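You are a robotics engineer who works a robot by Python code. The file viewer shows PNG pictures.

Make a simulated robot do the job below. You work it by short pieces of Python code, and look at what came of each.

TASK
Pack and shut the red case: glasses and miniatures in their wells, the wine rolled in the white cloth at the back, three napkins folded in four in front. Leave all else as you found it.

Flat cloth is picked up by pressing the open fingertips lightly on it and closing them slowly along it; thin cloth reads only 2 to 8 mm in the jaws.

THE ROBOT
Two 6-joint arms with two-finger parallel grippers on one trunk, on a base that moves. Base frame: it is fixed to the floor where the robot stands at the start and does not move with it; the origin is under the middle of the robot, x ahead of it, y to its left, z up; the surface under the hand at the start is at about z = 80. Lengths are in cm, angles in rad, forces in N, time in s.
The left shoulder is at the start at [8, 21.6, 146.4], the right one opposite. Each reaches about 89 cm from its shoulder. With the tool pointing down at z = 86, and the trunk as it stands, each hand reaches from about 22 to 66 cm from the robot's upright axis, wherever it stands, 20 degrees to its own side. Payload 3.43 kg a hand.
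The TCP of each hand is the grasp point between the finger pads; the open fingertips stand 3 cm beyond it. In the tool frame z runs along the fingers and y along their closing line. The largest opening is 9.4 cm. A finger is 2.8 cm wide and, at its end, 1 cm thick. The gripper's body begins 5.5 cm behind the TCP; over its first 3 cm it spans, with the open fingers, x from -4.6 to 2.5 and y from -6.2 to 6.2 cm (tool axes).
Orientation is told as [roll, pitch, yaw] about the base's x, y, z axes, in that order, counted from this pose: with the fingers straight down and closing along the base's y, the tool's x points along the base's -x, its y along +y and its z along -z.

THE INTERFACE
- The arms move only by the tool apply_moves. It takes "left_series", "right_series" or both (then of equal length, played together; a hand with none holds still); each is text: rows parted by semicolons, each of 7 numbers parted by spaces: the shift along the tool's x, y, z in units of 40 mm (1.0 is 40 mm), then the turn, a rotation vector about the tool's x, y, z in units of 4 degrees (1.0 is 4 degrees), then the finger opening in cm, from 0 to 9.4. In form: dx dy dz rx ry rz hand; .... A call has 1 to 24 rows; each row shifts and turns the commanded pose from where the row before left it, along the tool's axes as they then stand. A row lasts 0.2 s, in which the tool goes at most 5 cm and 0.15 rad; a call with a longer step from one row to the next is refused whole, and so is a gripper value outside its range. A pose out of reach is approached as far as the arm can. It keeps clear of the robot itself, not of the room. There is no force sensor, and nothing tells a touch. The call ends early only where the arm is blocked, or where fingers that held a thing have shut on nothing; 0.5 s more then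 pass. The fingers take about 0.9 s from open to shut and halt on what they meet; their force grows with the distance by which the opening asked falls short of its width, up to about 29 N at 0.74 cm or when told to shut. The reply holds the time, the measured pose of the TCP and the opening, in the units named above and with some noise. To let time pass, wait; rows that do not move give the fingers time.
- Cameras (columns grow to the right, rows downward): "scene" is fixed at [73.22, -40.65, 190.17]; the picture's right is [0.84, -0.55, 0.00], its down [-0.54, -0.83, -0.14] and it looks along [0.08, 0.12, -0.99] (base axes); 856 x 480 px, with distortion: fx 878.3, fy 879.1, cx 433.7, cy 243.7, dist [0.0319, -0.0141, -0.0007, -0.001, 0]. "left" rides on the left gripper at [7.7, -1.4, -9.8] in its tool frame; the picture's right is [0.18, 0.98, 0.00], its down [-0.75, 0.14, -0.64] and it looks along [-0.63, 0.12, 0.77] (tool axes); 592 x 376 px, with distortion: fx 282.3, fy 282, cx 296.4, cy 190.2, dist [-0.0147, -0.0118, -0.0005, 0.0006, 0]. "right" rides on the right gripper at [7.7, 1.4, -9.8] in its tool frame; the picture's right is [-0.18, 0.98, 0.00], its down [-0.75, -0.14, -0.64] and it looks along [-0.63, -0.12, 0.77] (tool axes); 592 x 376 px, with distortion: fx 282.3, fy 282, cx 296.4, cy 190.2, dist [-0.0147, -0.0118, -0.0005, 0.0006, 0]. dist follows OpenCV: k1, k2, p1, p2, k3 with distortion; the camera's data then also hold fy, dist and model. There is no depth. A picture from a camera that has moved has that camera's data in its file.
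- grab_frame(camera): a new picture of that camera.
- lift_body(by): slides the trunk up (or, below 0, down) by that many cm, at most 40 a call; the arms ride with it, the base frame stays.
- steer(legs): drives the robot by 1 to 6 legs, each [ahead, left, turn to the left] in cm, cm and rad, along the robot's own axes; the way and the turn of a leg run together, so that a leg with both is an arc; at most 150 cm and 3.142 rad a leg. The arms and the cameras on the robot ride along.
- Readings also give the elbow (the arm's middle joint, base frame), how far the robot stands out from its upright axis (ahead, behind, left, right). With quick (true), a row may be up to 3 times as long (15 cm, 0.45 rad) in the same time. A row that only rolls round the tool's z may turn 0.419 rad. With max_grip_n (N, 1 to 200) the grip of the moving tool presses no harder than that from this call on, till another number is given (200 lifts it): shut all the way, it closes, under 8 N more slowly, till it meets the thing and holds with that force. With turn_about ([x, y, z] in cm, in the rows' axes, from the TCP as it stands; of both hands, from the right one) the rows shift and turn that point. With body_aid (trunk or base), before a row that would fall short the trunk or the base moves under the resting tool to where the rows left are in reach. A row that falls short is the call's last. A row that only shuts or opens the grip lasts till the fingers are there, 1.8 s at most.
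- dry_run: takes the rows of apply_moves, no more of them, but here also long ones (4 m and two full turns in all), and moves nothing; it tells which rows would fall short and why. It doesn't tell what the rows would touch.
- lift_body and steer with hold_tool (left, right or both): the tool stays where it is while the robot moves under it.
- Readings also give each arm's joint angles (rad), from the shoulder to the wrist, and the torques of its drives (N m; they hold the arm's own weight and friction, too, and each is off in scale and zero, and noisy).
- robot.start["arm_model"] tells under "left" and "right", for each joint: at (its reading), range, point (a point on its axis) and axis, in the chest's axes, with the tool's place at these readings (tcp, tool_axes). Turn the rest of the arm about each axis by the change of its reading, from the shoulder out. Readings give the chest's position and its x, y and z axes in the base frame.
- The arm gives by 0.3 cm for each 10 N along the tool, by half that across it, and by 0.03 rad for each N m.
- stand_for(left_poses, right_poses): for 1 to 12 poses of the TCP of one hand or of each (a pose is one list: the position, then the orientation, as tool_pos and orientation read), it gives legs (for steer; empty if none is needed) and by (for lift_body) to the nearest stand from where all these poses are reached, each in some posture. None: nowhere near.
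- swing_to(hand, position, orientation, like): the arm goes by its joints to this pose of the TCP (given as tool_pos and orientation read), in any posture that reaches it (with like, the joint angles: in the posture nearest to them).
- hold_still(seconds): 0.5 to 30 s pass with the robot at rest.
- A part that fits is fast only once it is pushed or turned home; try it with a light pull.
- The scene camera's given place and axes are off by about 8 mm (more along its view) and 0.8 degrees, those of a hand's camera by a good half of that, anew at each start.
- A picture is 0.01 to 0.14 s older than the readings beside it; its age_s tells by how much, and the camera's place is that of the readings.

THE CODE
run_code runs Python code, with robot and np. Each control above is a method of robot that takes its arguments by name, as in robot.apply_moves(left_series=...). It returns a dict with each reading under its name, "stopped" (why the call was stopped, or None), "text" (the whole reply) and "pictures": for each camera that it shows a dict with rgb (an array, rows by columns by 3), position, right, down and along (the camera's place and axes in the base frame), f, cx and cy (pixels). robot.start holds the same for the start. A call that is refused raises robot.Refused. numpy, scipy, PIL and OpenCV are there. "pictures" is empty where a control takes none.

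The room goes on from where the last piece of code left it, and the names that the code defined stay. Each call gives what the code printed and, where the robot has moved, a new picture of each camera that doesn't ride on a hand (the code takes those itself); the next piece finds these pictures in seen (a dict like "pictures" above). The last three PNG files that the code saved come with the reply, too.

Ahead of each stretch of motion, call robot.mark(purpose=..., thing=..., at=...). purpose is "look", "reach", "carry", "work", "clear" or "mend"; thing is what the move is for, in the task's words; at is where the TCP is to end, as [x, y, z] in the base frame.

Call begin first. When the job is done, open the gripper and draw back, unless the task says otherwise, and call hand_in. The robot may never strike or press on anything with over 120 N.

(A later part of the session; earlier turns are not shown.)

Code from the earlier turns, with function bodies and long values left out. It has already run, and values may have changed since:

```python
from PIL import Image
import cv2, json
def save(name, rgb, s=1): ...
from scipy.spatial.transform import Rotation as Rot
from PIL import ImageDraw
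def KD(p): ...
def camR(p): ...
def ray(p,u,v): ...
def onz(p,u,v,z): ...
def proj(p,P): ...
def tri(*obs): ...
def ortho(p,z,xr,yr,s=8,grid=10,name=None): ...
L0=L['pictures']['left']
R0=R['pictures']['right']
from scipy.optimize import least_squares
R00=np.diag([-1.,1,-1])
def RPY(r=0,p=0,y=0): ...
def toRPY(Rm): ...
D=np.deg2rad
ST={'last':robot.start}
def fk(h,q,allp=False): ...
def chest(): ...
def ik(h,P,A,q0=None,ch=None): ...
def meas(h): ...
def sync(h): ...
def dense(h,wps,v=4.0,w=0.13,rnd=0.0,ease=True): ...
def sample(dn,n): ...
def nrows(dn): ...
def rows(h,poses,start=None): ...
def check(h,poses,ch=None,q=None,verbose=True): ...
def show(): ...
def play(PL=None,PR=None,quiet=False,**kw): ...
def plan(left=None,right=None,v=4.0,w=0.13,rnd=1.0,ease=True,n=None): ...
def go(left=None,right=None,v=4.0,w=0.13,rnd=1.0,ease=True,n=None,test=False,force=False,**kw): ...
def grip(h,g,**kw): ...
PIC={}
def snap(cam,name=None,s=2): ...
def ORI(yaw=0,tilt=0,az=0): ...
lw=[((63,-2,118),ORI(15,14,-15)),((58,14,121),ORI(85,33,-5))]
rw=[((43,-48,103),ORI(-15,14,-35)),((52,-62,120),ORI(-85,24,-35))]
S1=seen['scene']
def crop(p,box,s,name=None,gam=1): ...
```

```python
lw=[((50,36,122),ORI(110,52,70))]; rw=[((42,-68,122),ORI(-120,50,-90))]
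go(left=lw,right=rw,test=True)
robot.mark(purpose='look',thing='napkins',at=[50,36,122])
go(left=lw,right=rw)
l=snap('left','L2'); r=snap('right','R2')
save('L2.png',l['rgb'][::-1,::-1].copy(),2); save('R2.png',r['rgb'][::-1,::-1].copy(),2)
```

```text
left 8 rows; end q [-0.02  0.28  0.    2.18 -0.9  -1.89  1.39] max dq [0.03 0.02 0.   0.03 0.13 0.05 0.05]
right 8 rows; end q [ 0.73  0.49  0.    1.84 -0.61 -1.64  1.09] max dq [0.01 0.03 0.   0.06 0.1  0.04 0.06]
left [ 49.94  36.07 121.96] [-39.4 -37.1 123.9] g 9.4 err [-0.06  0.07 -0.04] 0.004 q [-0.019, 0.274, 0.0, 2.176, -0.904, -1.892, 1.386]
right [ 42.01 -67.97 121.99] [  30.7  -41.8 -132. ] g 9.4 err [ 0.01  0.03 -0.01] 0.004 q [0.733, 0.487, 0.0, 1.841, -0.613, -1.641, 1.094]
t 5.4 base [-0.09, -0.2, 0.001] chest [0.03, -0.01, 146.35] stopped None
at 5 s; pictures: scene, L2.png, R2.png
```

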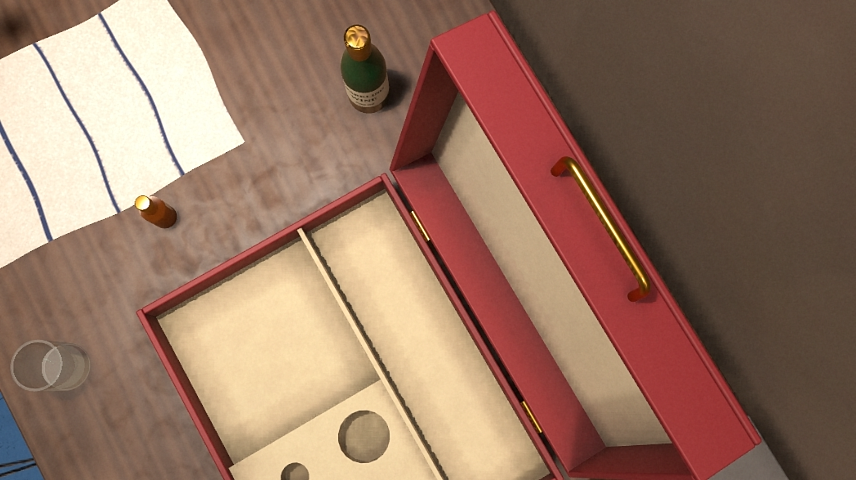

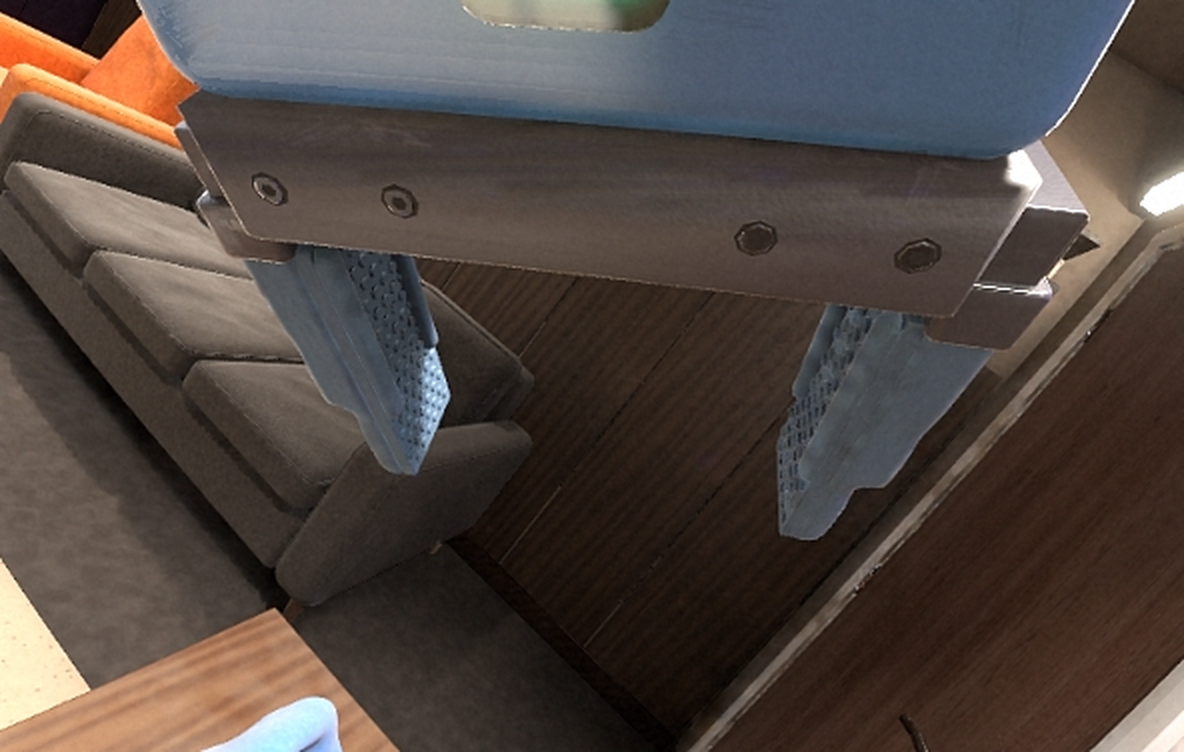

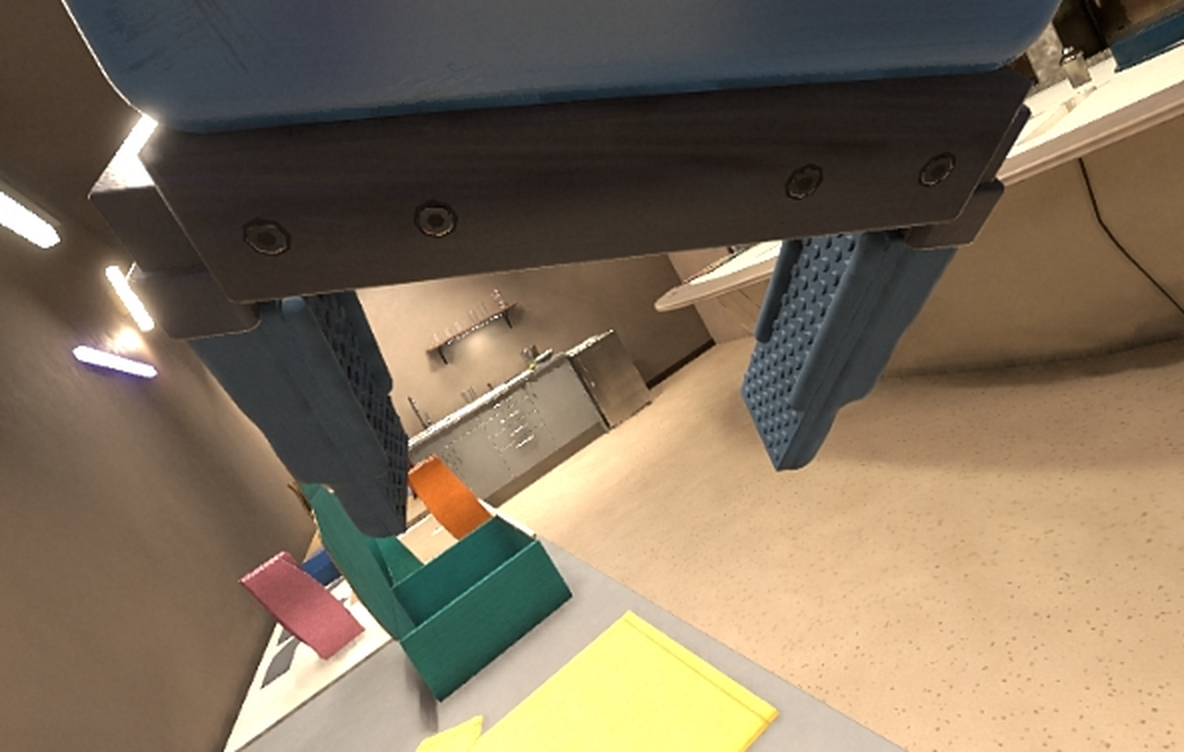

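```python
import time
print(ST['last']['stands out'])
def pose6(P,A): return [float(x) for x in np.r_[P,toRPY(A)]]
for P in [(75,20,86),(80,20,86),(85,20,86),(91,19,86),(100,19,86)]:
    try:
        r=robot.stand_for(left_poses=[pose6(P,ORI())]); print(P,r['text'])
    except Exception as e: print(P,e)
print(onz(PIC['L2'],592-300/2,376-720/2,82), onz(PIC['L2'],592-275/2,376-610/2,80))
crop(S1,(0,320,120,410),8,'a.png'); crop(S1,(260,390,410,480),8,'b.png'); crop(S1,(120,180,200,240),10,'c.png')
```

```text
[56.0, 33.0, 40.0, 73.0]
(75, 20, 86) legs: [[15.0, 0.0, 0.0]]
by: -20.0
(80, 20, 86) legs: [[15.0, 0.0, 0.0], [0.0, 0.0, -0.262]]
by: -20.0
(85, 20, 86) legs: [[15.0, 15.0, 0.0], [0.0, 0.0, -0.524]]
by: -20.0
(91, 19, 86) legs: [[15.0, 0.0, 0.0], [0.0, 0.0, -0.262]]
by: -30.0
(100, 19, 86) legs: None
by: None
[44.01904007 60.83762202 82.        ] [33.9897445  68.23688217 80.        ]
at 5 s; pictures: scene, a.png, b.png, c.png
```

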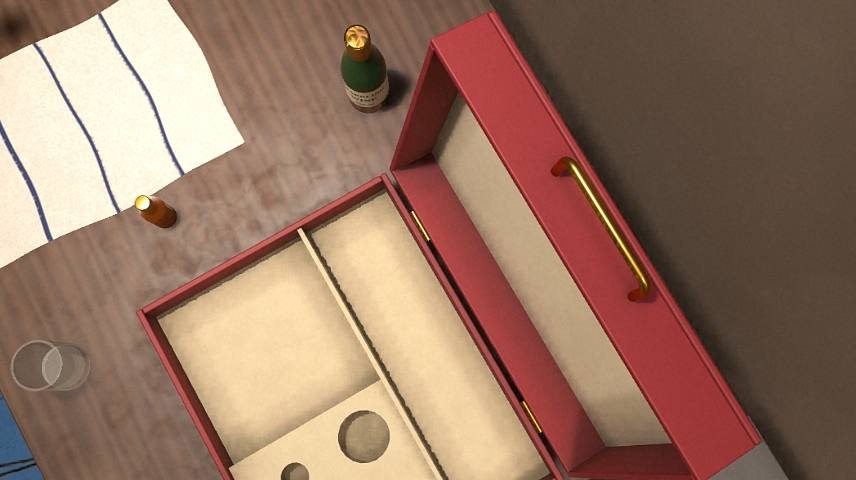

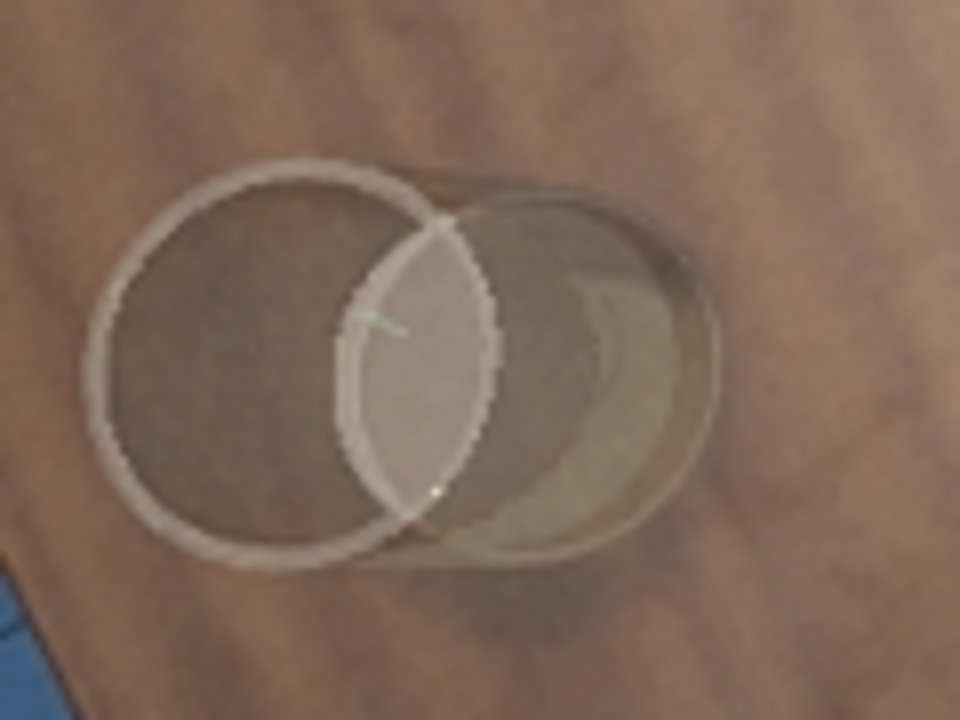

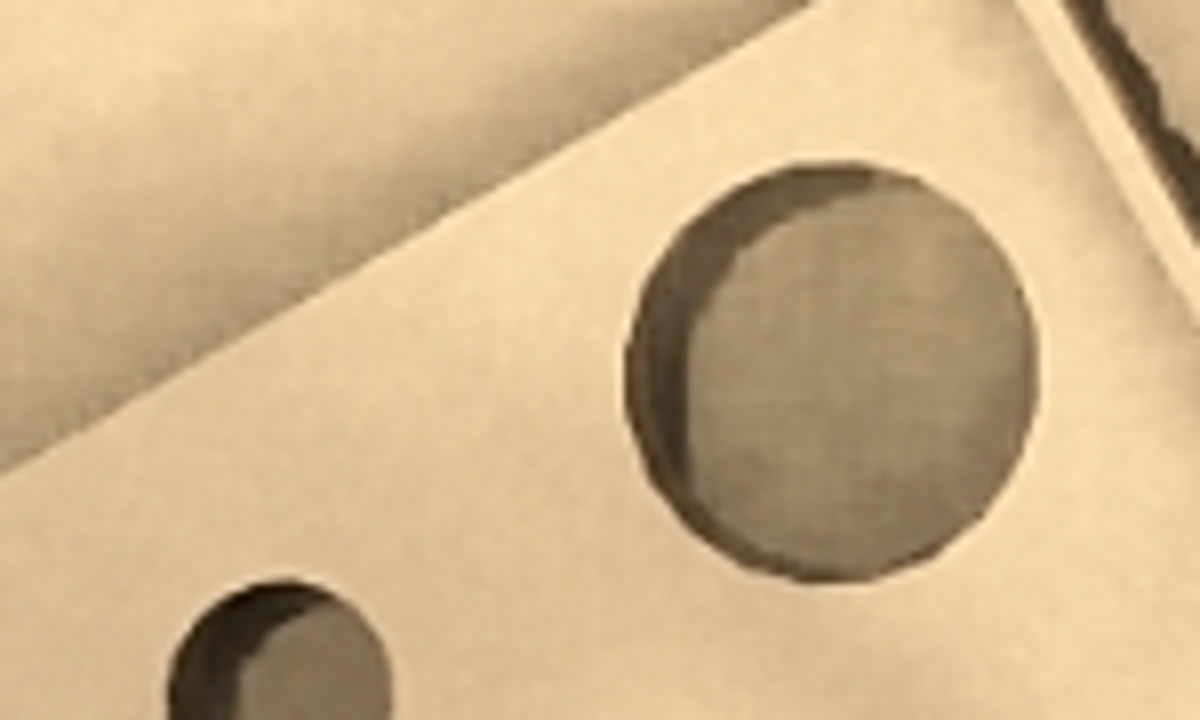

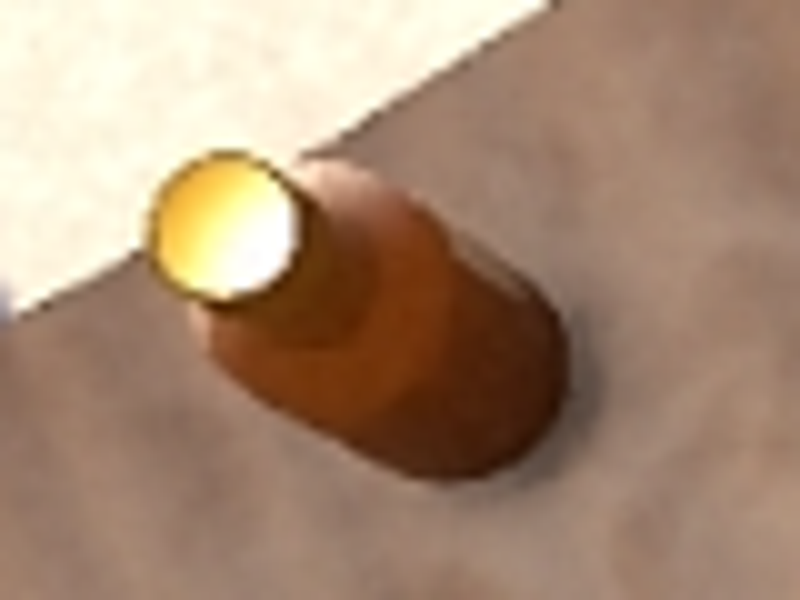

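```python
def drive(legs,**kw):
    r=robot.steer(legs=legs,**kw); ST['last']=r
    for h in('left','right'): sync(h)
    show(); return r
def lift(by,**kw):
    r=robot.lift_body(by=by,**kw); ST['last']=r
    if 'hold_tool' not in kw:
        for h in('left','right'): sync(h)
    else:
        for h in('left','right'):
            if kw['hold_tool'] not in (h,'both'): sync(h)
    show(); return r
def shoulder(h):
    c,C=chest(); return c+C@np.array([7.96,21.57 if h=='left' else -21.57,0])
def azim(h,P):
    d=np.array(P[:2])-shoulder(h)[:2]; return float(np.rad2deg(np.arctan2(d[1],d[0]))),float(np.linalg.norm(d))
robot.mark(purpose='reach',thing='glass',at=[35,-15.6,96])
th=-0.35
# an arc: way and turn run together, so aim the chord along +x
r=drive([[12*np.cos(th/2),-12*np.sin(th/2),th]])
print(r['text'])
```

```text
left [ 71.49  16.58 121.97] [-39.3 -37.1 103.7] g 9.4 err [0. 0. 0.] 0.0 q [-0.019, 0.276, 0.0, 2.176, -0.904, -1.892, 1.386]
right [ 28.26 -78.32 121.98] [  30.6  -41.8 -152. ] g 9.4 err [0. 0. 0.] 0.0 q [0.733, 0.487, 0.0, 1.841, -0.613, -1.642, 1.094]
t 7.7 base [12.0, -0.1, -0.352] chest [12.21, -0.1, 146.35] stopped None
clock: 7.7
left_tool_pos: [71.49, 16.58, 121.97]
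left_orientation: [-0.686, -0.648, 1.81]
left_grip_width: 9.4
left_joint angles: [-0.019, 0.276, 0.0, 2.176, -0.904, -1.892, 1.386]
left_joint torques: [2.83, 13.8, 0.77, 4.24, -0.24, 0.74, 0.3]
left_elbow: [39.5, 12.6, 112.5]
right_tool_pos: [28.26, -78.32, 121.98]
right_orientation: [0.534, -0.73, -2.653]
right_grip_width: 9.4
right_joint angles: [0.733, 0.487, 0.0, 1.841, -0.613, -1.642, 1.094]
right_joint torques: [-0.8, 18.79, -0.51, 6.16, -0.65, 0.93, 0.07]
right_elbow: [21.6, -40.9, 116.1]
trunk travel left (down, up): [-79.5, 4.5]
robot x, y, heading: [12.0, -0.1, -0.352]
stands out: [56.0, 41.0, 40.0, 73.0]
chest position: [12.21, -0.1, 146.35]
chest axes: [[0.939, -0.3438, -0.0012], [0.3438, 0.939, 0.0003], [0.001, -0.0007, 1.0]]
at 8 s; pictures: scene
```

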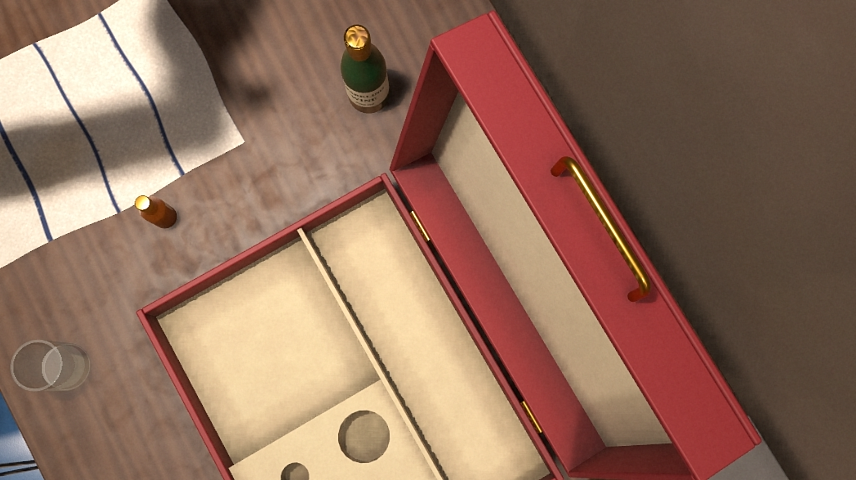

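```python
robot.mark(purpose='reach',thing='glass',at=[32,-17,100])
go(right=[((44,-50,105),ORI(-25,10,-35))],w=0.145)
snap('right','R3',2)
go(right=[((31.5,-17,99.5),ORI(14,12,14),8.0)])
snap('right','R4',2); PIC['S4']=snap('scene')
```

```text
left [ 71.37  16.67 122.01] [-39.4 -37.1 103.8] g 9.4 err [-0.12  0.09  0.04] 0.002 q [-0.019, 0.276, 0.0, 2.176, -0.904, -1.892, 1.386]
right [ 43.97 -49.95 105.11] [ -1.9  -9.8 -25. ] g 9.4 err [-0.03  0.05  0.11] 0.004 q [0.36, 0.161, 0.0, 1.984, 0.016, -1.972, -0.264]
t 11.4 base [11.99, -0.09, -0.352] chest [12.07, -0.0, 146.35] stopped None
left [ 71.39  16.69 122.  ] [-39.4 -37.1 103.8] g 9.4 err [-0.1   0.11  0.03] 0.002 q [-0.019, 0.276, 0.0, 2.176, -0.904, -1.892, 1.386]
right [ 31.46 -16.92  99.6 ] [  0.2 -12.   13.8] g 7.9 err [-0.04  0.08  0.1 ] 0.004 q [-0.668, -0.538, 0.0, 2.424, -0.012, -1.677, 0.075]
t 13.9 base [11.99, -0.09, -0.352] chest [12.09, 0.03, 146.35] stopped None
at 14 s; pictures: scene, R3.png, R4.png
```

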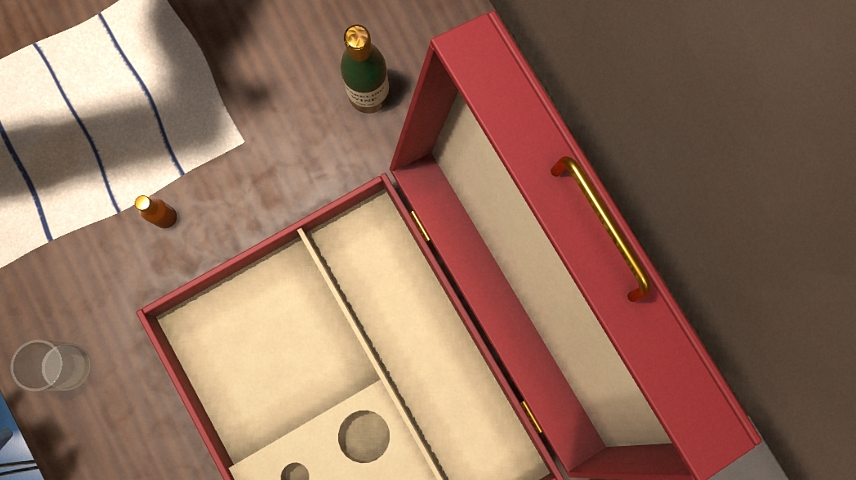

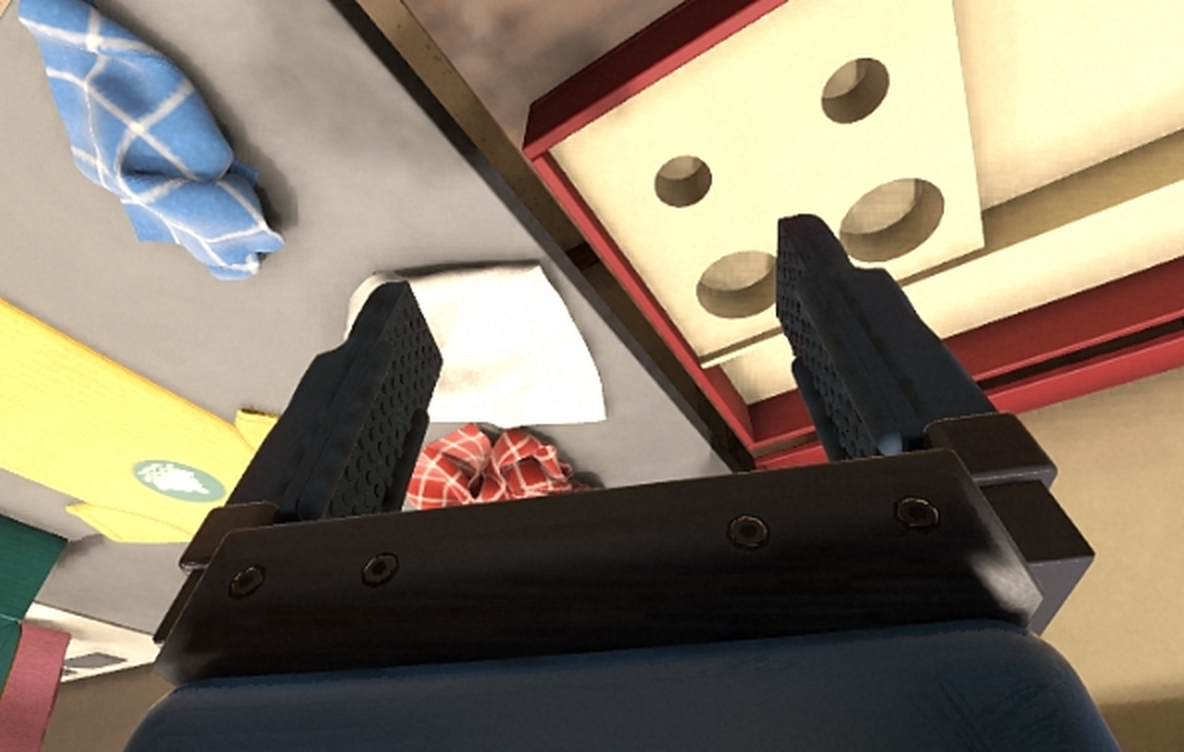

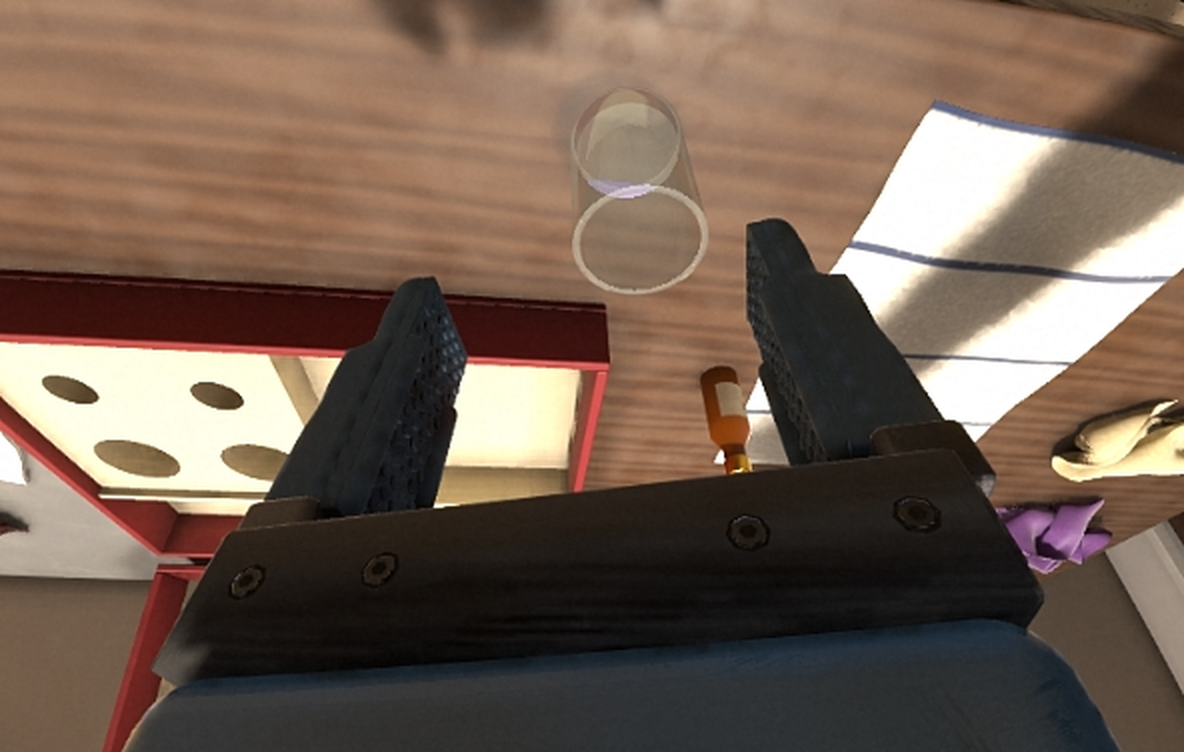

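```python
PIC['S1']=S1; PIC['L0']=L0; PIC['R0']=R0
def patches(lst,name,half=14,s=10,cols=5,gam=0.7):
    W=(2*half)*s; n=len(lst); rws=(n+cols-1)//cols
    I=Image.new('RGB',(W*min(cols,n),W*rws))
    for k,(pn,u,v,lab) in enumerate(lst):
        M=np.array([[1/s,0,u-half+0.5/s],[0,1/s,v-half+0.5/s]])
        a=cv2.warpAffine(PIC[pn]['rgb'],M,(W,W),flags=cv2.INTER_CUBIC|cv2.WARP_INVERSE_MAP)
        a=(255*(a/255.)**gam).astype(np.uint8)
        J=Image.fromarray(a); d=ImageDraw.Draw(J); c=half*s
        for a_,b_ in[((c-25,c),(c-6,c)),((c+6,c),(c+25,c)),((c,c-25),(c,c-6)),((c,c+6),(c,c+25))]: d.line([a_,b_],fill=(0,255,255))
        d.text((3,3),f'{pn} {lab} {u:.1f},{v:.1f}',fill=(0,255,0)); d.rectangle([0,0,W-1,W-1],outline=(0,0,0))
        I.paste(J,((k%cols)*W,(k//cols)*W))
    I.save(name)
obs=[('S1',136.5,311.5,'FL'),('R4',304.5,181.5,'FL'),('S1',386,173.5,'BL'),('L0',217,141,'BL'),('S1',244,142,'C1'),('L0',313,74.5,'C1'),('R4',357,230.5,'C1'),
('L0',448.5,109.5,'C2'),('L1',346.5,98,'C2'),('R4',467,50,'C0'),('R3',261,75,'FR'),('R0',208.5,138,'FRb'),('R3',265,52,'FRb'),('S1',229.5,467.5,'foamF'),('S1',381,380,'foamB'),('R3',491.5,123.5,'foamB'),
('R4',303,152,'FLb'),('R0',574,100,'FLb'),('S1',143.5,203,'M1'),('R3',376.5,222,'BRi')]
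patches(obs,'a.png')
```

```text
at 14 s; pictures: a.png
```

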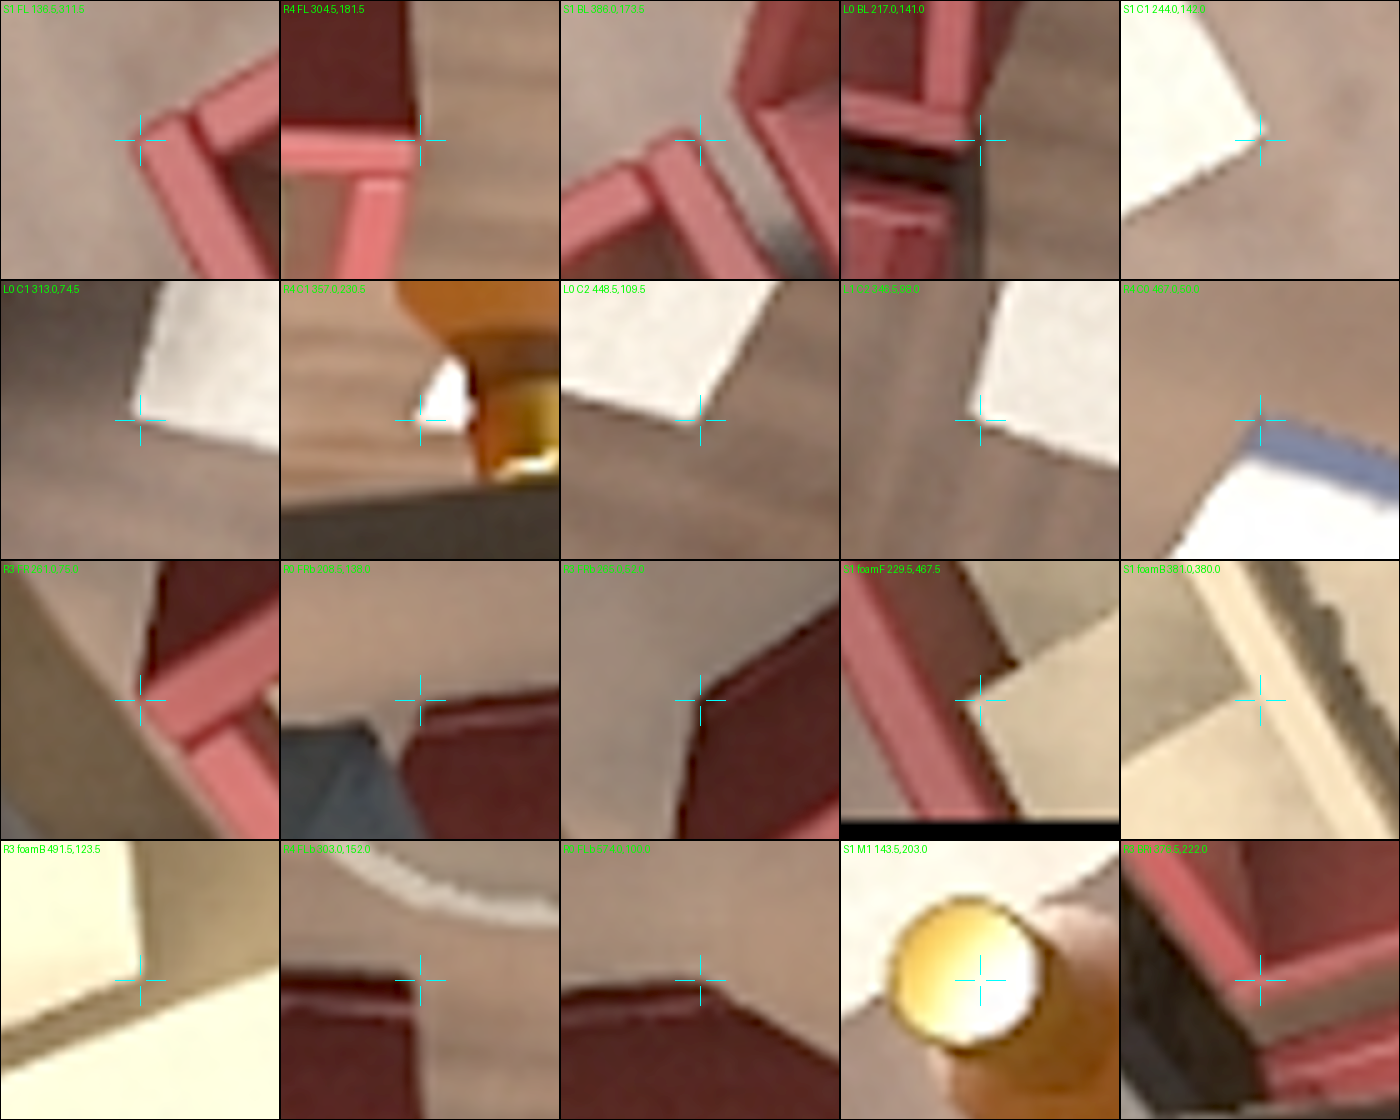

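```python
from scipy.ndimage import map_coordinates, gaussian_filter
CAL={'scene':np.zeros(6),'left':np.zeros(6),'right':np.zeros(6)}
def camof(n): return {'S':'scene','L':'left','R':'right'}[n[0]]
def cor(p,c,dw=None):
    Rm=camR(p); u,_,vt=np.linalg.svd(Rm); Rm=u@vt
    pos=np.array(p['position'])+Rm.T@c[:3]; R2=Rot.from_rotvec(c[3:]).as_matrix()@Rm
    if dw is not None:
        pos=pos+dw[:3]; R2=R2@Rot.from_rotvec(dw[3:]).as_matrix()
    q=dict(p); q['position']=pos; q['right'],q['down'],q['along']=R2; return q
def C(n): return cor(PIC[n],CAL[camof(n)])
def circ(c,r,n=48,N=None):
    t=np.linspace(0,2*np.pi,n,endpoint=False); return np.array(c)+r*np.stack([np.cos(t),np.sin(t),0*t],1)
def edges(p,uv,sign,rng=3,ch=None,mask=None,thr=4):
    g=p['rgb'].astype(float); g=g.mean(2) if ch is None else g[...,ch]
    g=gaussian_filter(g,0.6); tn=np.roll(uv,-1,0)-np.roll(uv,1,0); nn=np.stack([tn[:,1],-tn[:,0]],1); nn/=np.linalg.norm(nn,axis=1)[:,None]+1e-9
    if ((uv-uv.mean(0))*nn).sum()<0: nn=-nn
    out=[]; s=np.arange(-rng,rng+.01,.2)
    for a,n in zip(uv,nn):
        q=a+s[:,None]*n
        if q[:,0].min()<1 or q[:,1].min()<1 or q[:,0].max()>g.shape[1]-2 or q[:,1].max()>g.shape[0]-2: continue
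        if mask is not None and not mask(a): continue
        v=map_coordinates(g,[q[:,1],q[:,0]],order=3,prefilter=False); dv=sign*np.gradient(v,s); k=dv.argmax()
        if dv[k]>thr and 0<k<len(s)-1: out.append(q[k])
    return np.array(out)
def cdist(p,pts,c,r):
    uv=proj(p,circ(c,r,120)); a=uv; b=np.roll(uv,-1,0); d=pts[:,None]-a[None]; e=(b-a)[None]
    t=np.clip((d*e).sum(2)/((e*e).sum(2)+1e-12),0,1); v=d-t[...,None]*e; ds=np.linalg.norm(v,axis=2); k=ds.argmin(1); i=np.arange(len(pts))
    return ds[i,k]*np.sign(e[0,k,0]*v[i,k,1]-e[0,k,1]*v[i,k,0])
def getcirc(pn,u,v,z,r,sign=1,mask=None,rng=3,thr=4,ch=None):
    p=C(pn); c=onz(p,u,v,z); uv=proj(p,circ(c,r)); 
    e=edges(p,uv+np.array([u,v])-(uv.max(0)+uv.min(0))/2,sign,rng,mask=mask,thr=thr,ch=ch)
    s=least_squares(lambda x:cdist(p,e,[x[0],x[1],z],x[2]),[c[0],c[1],r],loss='soft_l1',f_scale=.3)
    e=edges(p,proj(p,circ([s.x[0],s.x[1],z],s.x[2])),sign,1.4,mask=mask,thr=thr,ch=ch)
    print(pn,np.round(s.x,2),len(e),np.round(np.median(np.abs(s.fun)),2)); return e
CO=[]
for pn,u,v,lab,mask in [('S1',363.5,436,'B1',None),('S1',294.5,476,'S1',None),('R0',267,198.5,'S2',None),('R0',345,191.5,'S1',None),
   ('R3',341,90.5,'S2',None),('R3',427.5,45,'S1',None),('R3',446,109.5,'B1',None),('R3',371,141.5,'B2',lambda a:a[0]<385),
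   ('R4',35,194.5,'S2',None),('R4',108.5,197.5,'S1',None),('R4',68,229,'B2',None)]:
    CO.append((pn,lab,getcirc(pn,u,v,84,3.07 if lab[0]=='B' else 1.66,1,mask)))
CO.append(('S1','G1t',getcirc('S1',36,365,88,2.9,-1,lambda a:a[0]<52,1.6,2)))
CO.append(('R4','G1t',getcirc('R4',320,119,88,2.9,-1,lambda a:a[1]>102,2,2)))
CO.append(('S1','G1b',getcirc('S1',65.5,366.5,80,2.9,-1,lambda a:a[0]>66,1.4,1)))
CO.append(('R4','G1b',getcirc('R4',313,71,80,2.9,-1,lambda a:a[1]<85,2,1)))
def showpts(pn,sets,box,s,name=None):
    I=crop(PIC[pn],box,s); d=ImageDraw.Draw(I)
    for k,e in enumerate(sets):
        col=[(0,255,0),(0,255,255),(255,0,255),(255,255,0)][k%4]
        for u,v in e:
            x=(u-box[0]+.5)*s;y=(v-box[1]+.5)*s; d.ellipse([x-1,y-1,x+1,y+1],fill=col)
    if name: I.save(name)
    return I
showpts('R4',[e for pn,l,e in CO if pn=='R4'],(0,30,400,260),4,'a.png')
showpts('R3',[e for pn,l,e in CO if pn=='R3'],(300,10,500,180),5,'b.png')
showpts('S1',[e for pn,l,e in CO if pn=='S1'],(0,320,420,480),4,'c.png')
```

```text
S1 [ 61.83 -42.87   3.05] 48 0.08
S1 [ 52.57 -42.35   1.66] 26 0.06
R0 [ 53.17 -50.45   1.6 ] 48 0.08
R0 [ 53.77 -40.95   1.6 ] 48 0.09
R3 [ 53.36 -50.53   1.63] 48 0.07
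R3 [ 53.98 -40.98   1.63] 48 0.05
R3 [ 63.11 -41.55   3.  ] 44 0.08
R3 [ 62.46 -51.11   2.98] 35 0.1
R4 [ 52.94 -50.03   1.58] 48 0.1
R4 [ 53.54 -40.59   1.59] 48 0.1
R4 [ 61.9  -50.53   2.93] 48 0.09
S1 [ 35.36 -15.42   2.91] 35 0.07
R4 [ 37.1  -14.19   2.91] 35 0.09
S1 [ 35.39 -15.65   2.88] 15 0.06
R4 [ 37.04 -14.23   2.85] 18 0.36
at 14 s; pictures: a.png, b.png, c.png
```

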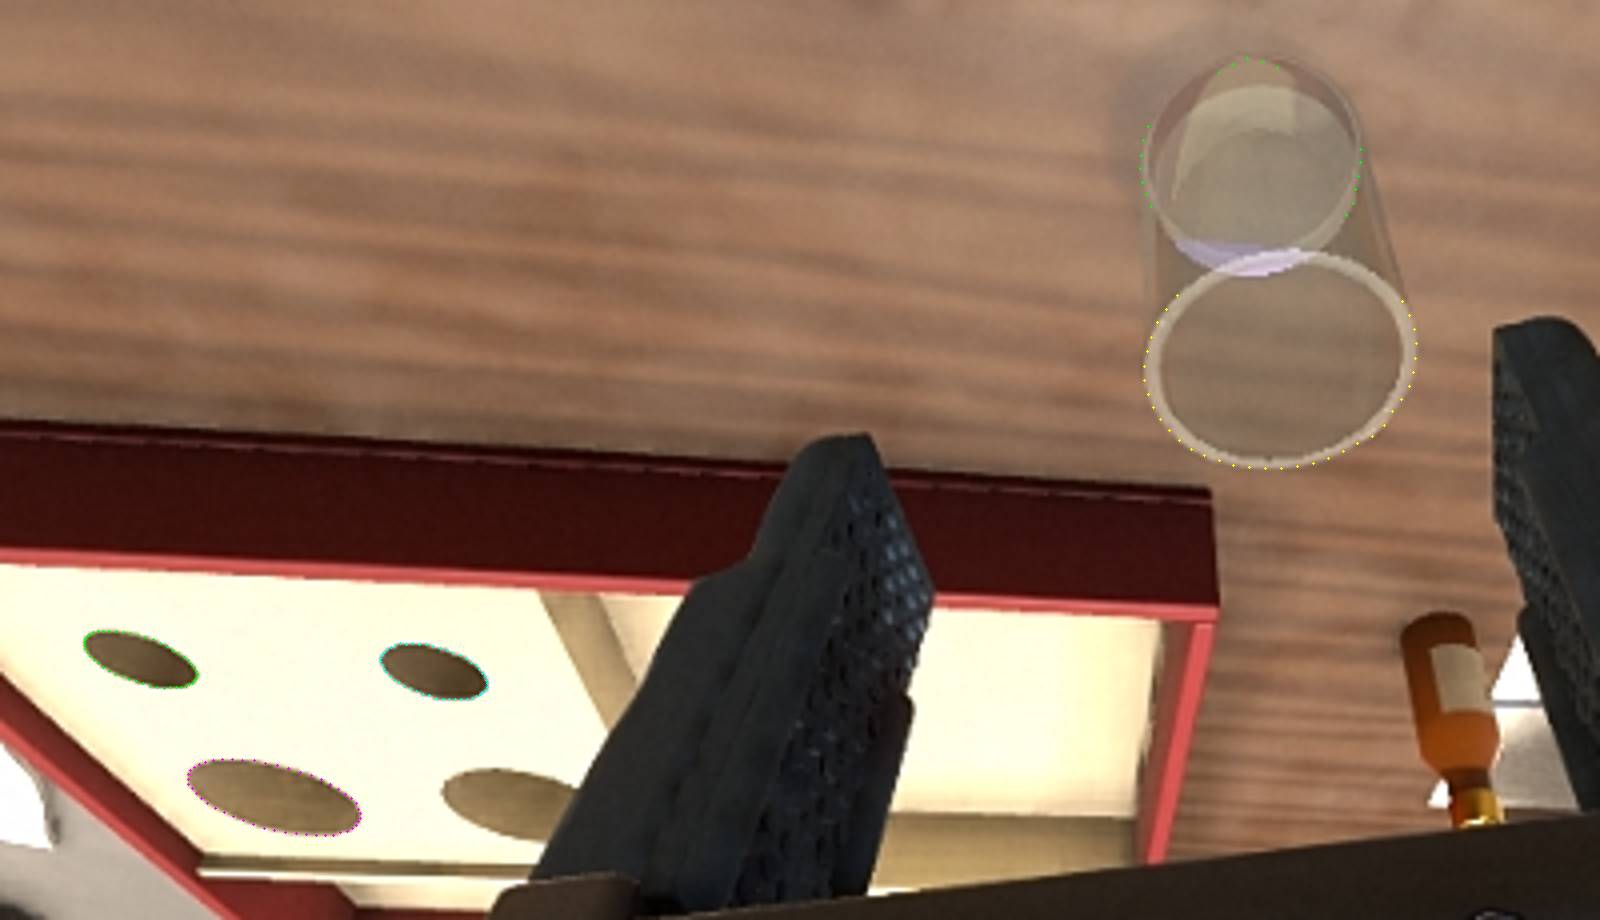

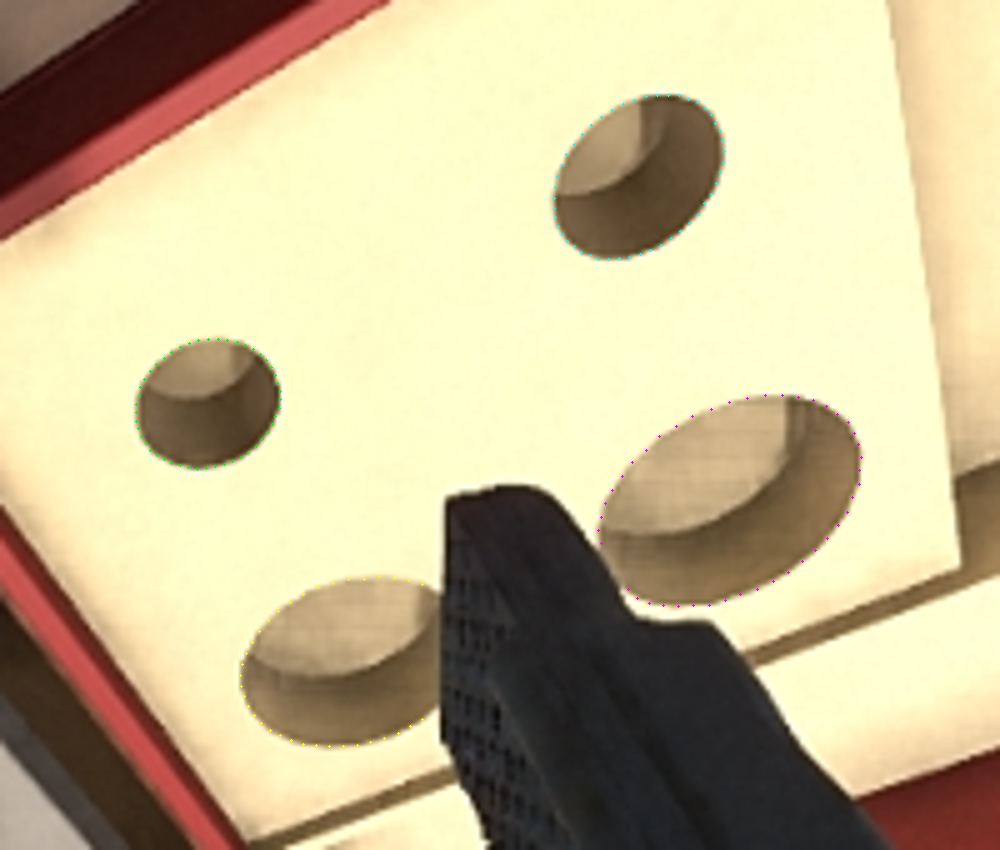

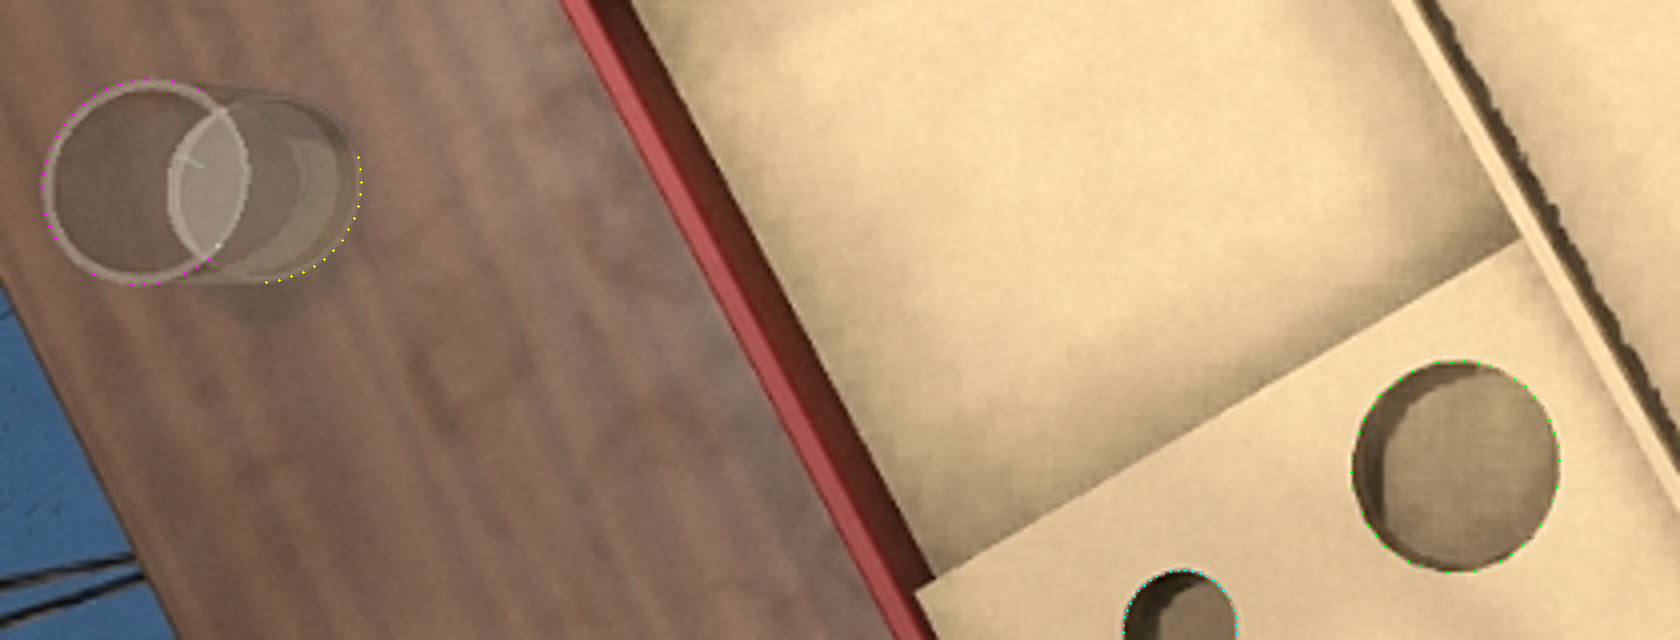

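```python
PO=[('S1',135.3,311.8,'FL'),('R4',304.3,181.2,'FL'),('S1',384.5,172.3,'BL'),('L0',216.2,141.3,'BL'),('S1',244.3,142.2,'C1'),('L0',312.1,74.1,'C1'),('R4',356.2,231.3,'C1'),
('L0',448.3,110.3,'C2'),('L1',345.3,98.1,'C2'),('R3',260.7,75.3,'FR'),('R0',208.3,137.8,'FRb'),('R3',264.8,51.7,'FRb'),('R4',302.1,151.3,'FLb'),('R0',574.8,100.1,'FLb'),('S1',379.7,379.2,'foamB'),('R3',491.9,123.3,'foamB')]
ZL={'FL':'zc','BL':'zc','FR':'zc','C1':'zcl','C2':'zcl','FRb':'zt','FLb':'zt','foamB':'zf','B1':'zf','B2':'zf','S1':'zf','S2':'zf','G1t':'zg','G1b':'zt'}
RL={'B1':'rB','B2':'rB','S1':'rS','S2':'rS','G1t':'rg','G1b':'rgb'}
XY={'G1t':'G1','G1b':'G1','FRb':'FR','FLb':'FL'}
V={'zc':85.,'zcl':80.3,'zt':80.,'zf':84.,'zg':88.,'rB':3.05,'rS':1.65,'rg':2.9,'rgb':2.9,'bias_scene':0.,'bias_right':0.,'bias_left':0.}
def BA(verbose=True):
    P={k:np.atleast_1d(np.array(v,float)) for k,v in V.items()}
    for k in CAL: P['cal_'+k]=CAL[k].copy()
    for pn,u,v,l in PO:
        P.setdefault('xy_'+XY.get(l,l),onz(C(pn),u,v,float(P[ZL[l]][0]))[:2])
    for pn,l,e in CO:
        P.setdefault('xy_'+XY.get(l,l),onz(C(pn),*e.mean(0),float(P[ZL[l]][0]))[:2])
    ims=sorted({o[0] for o in PO+CO})
    for n in ims:
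        if n[0]!='S': P.setdefault('dw_'+n,np.zeros(6))
    keys=list(P); sz=np.cumsum([0]+[len(P[k]) for k in keys])
    def un(x): return {k:x[a:b] for k,a,b in zip(keys,sz[:-1],sz[1:])}
    def f(x,rep=False):
        Q=un(x); cams={n:cor(PIC[n],Q['cal_'+camof(n)],Q.get('dw_'+n)) for n in ims}; r=[]
        for pn,u,v,l in PO:
            d=proj(cams[pn],np.r_[Q['xy_'+XY.get(l,l)],Q[ZL[l]]])[0]-[u,v]; r.append(d/.6)
            if rep: print(pn,l,np.round(d,1),end='; ')
        for pn,l,e in CO:
            d=cdist(cams[pn],e,np.r_[Q['xy_'+XY.get(l,l)],Q[ZL[l]]],Q[RL[l]][0])+(Q['bias_'+camof(pn)][0] if ZL[l]=='zf' else 0); r.append(d/.25*np.sqrt(5/48))
            if rep: print(pn,l,np.round(np.sqrt((d**2).mean()),2),end='; ')
        r.append(Q['cal_scene']/[.8,.8,1.5,.014,.014,.014])
        for h in('left','right'): r.append(Q['cal_'+h]/[.35,.35,.5,.007,.007,.007])
        for n in ims:
            if n[0]!='S': r.append(Q['dw_'+n]/(np.array([.05,.05,.05,.0015,.0015,.0015])*(2 if n in('R0','L0','L1') else 1)))
        r.append((Q['zcl']-Q['zt']-.25)/.15); r+= [Q['bias_scene']/.15,Q['bias_right']/.4,Q['bias_left']/.2]
        return np.concatenate(r)
    s=least_squares(f,np.concatenate([P[k] for k in keys]),loss='soft_l1',f_scale=1.5,x_scale='jac',max_nfev=25)
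    Q=un(s.x); sd=un(np.sqrt(np.diag(np.linalg.pinv(s.jac.T@s.jac))))
    if verbose: f(s.x,True); print()
    for k in keys:
        if k.startswith('cal_'): CAL[k[4:]]=Q[k]
        else: V[k]=Q[k]
        if verbose and not k.startswith('dw'): print(k,np.round(Q[k],3),'+-',np.round(sd[k],3))
BA()
```

```text
S1 FL [-0.5  0.2]; R4 FL [0.  0.1]; S1 BL [-0.1 -0.1]; L0 BL [-0.2  0. ]; S1 C1 [-0.2  0. ]; L0 C1 [0.1 0.1]; R4 C1 [-0.3  0.3]; L0 C2 [0.1 0.1]; L1 C2 [ 0.  -0.1]; R3 FR [-0.2 -0.8]; R0 FRb [0.4 0.5]; R3 FRb [-0.3  0.5]; R4 FLb [0.1 0.5]; R0 FLb [-0.2  0. ]; S1 foamB [ 0.4 -0.2]; R3 foamB [-0.3 -0.8]; S1 B1 0.14; S1 S1 0.09; R0 S2 0.1; R0 S1 0.1; R3 S2 0.11; R3 S1 0.11; R3 B1 0.19; R3 B2 0.13; R4 S2 0.13; R4 S1 0.1; R4 B2 0.13; S1 G1t 0.17; R4 G1t 0.22; S1 G1b 0.15; R4 G1b 0.77; 
zc [84.976] +- [0.393]
zcl [79.865] +- [0.436]
zt [79.724] +- [0.411]
zf [83.761] +- [0.397]
zg [87.977] +- [0.383]
rB [3.04] +- [0.021]
rS [1.657] +- [0.016]
rg [2.913] +- [0.017]
rgb [2.869] +- [0.024]
bias_scene [0.006] +- [0.124]
bias_right [0.204] +- [0.105]
bias_left [0.] +- [0.2]
cal_scene [ 0.074  0.245  0.66  -0.019 -0.003 -0.004] +- [0.561 0.516 0.407 0.004 0.005 0.003]
cal_left [ 0.152  0.169 -0.471  0.002 -0.004 -0.003] +- [0.301 0.293 0.395 0.006 0.005 0.005]
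cal_right [ 0.095 -0.186 -0.121  0.004  0.     0.004] +- [0.141 0.246 0.292 0.003 0.003 0.002]
xy_FL [ 48.571 -14.308] +- [0.234 0.18 ]
xy_BL [ 82.467 -16.364] +- [0.339 0.243]
xy_C1 [70.058 -1.943] +- [0.303 0.22 ]
xy_C2 [71.698 23.45 ] +- [0.316 0.321]
xy_FR [ 46.105 -56.187] +- [0.192 0.189]
xy_foamB [ 68.398 -36.918] +- [0.268 0.203]
xy_B1 [ 63.171 -41.397] +- [0.239 0.189]
xy_S1 [ 53.976 -40.853] +- [0.209 0.169]
xy_S2 [ 53.409 -50.464] +- [0.203 0.179]
xy_B2 [ 62.597 -51.021] +- [0.231 0.201]
xy_G1 [ 37.003 -14.112] +- [0.202 0.164]
at 14 s; pictures: none, as the robot has not moved
```

```python
def toolcam(h,cal=True):
    s=1 if h=='left' else -1
    p=PIC['L0' if h=='left' else 'R0']; P=np.array(robot.start[h+'_tool_pos']); A=RPY(*robot.start[h+'_orientation'])
    q=dict(p); q['position']=A.T@(p['position']-P)
    for k in('right','down','along'): q[k]=A.T@p[k]
    return cor(q,CAL[h]) if cal else q
ims=[]
for h,pn in(('right','R3'),('left','L1')):
    tc=toolcam(h); print(tc['position'],toolcam(h,False)['position'])
    pts=[(x,y,z) for x in(-1.4,1.4) for y in(-4.7,4.7) for z in(3,2,1,0)]
    I=showpts(pn,[proj(tc,pts),proj(toolcam(h,False),pts)],(140,90,460,240),5)
    a=np.array(I); ims.append((255*(a/255.)**.55).astype(np.uint8))
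save('a.png',np.vstack(ims))
```

```text
[ 7.8461521   1.56029273 -9.78661233] [ 7.6471247   1.42567425 -9.81287097]
[  7.90811378  -1.36097051 -10.18939537] [ 7.71 -1.48 -9.72]
at 14 s; pictures: a.png
```

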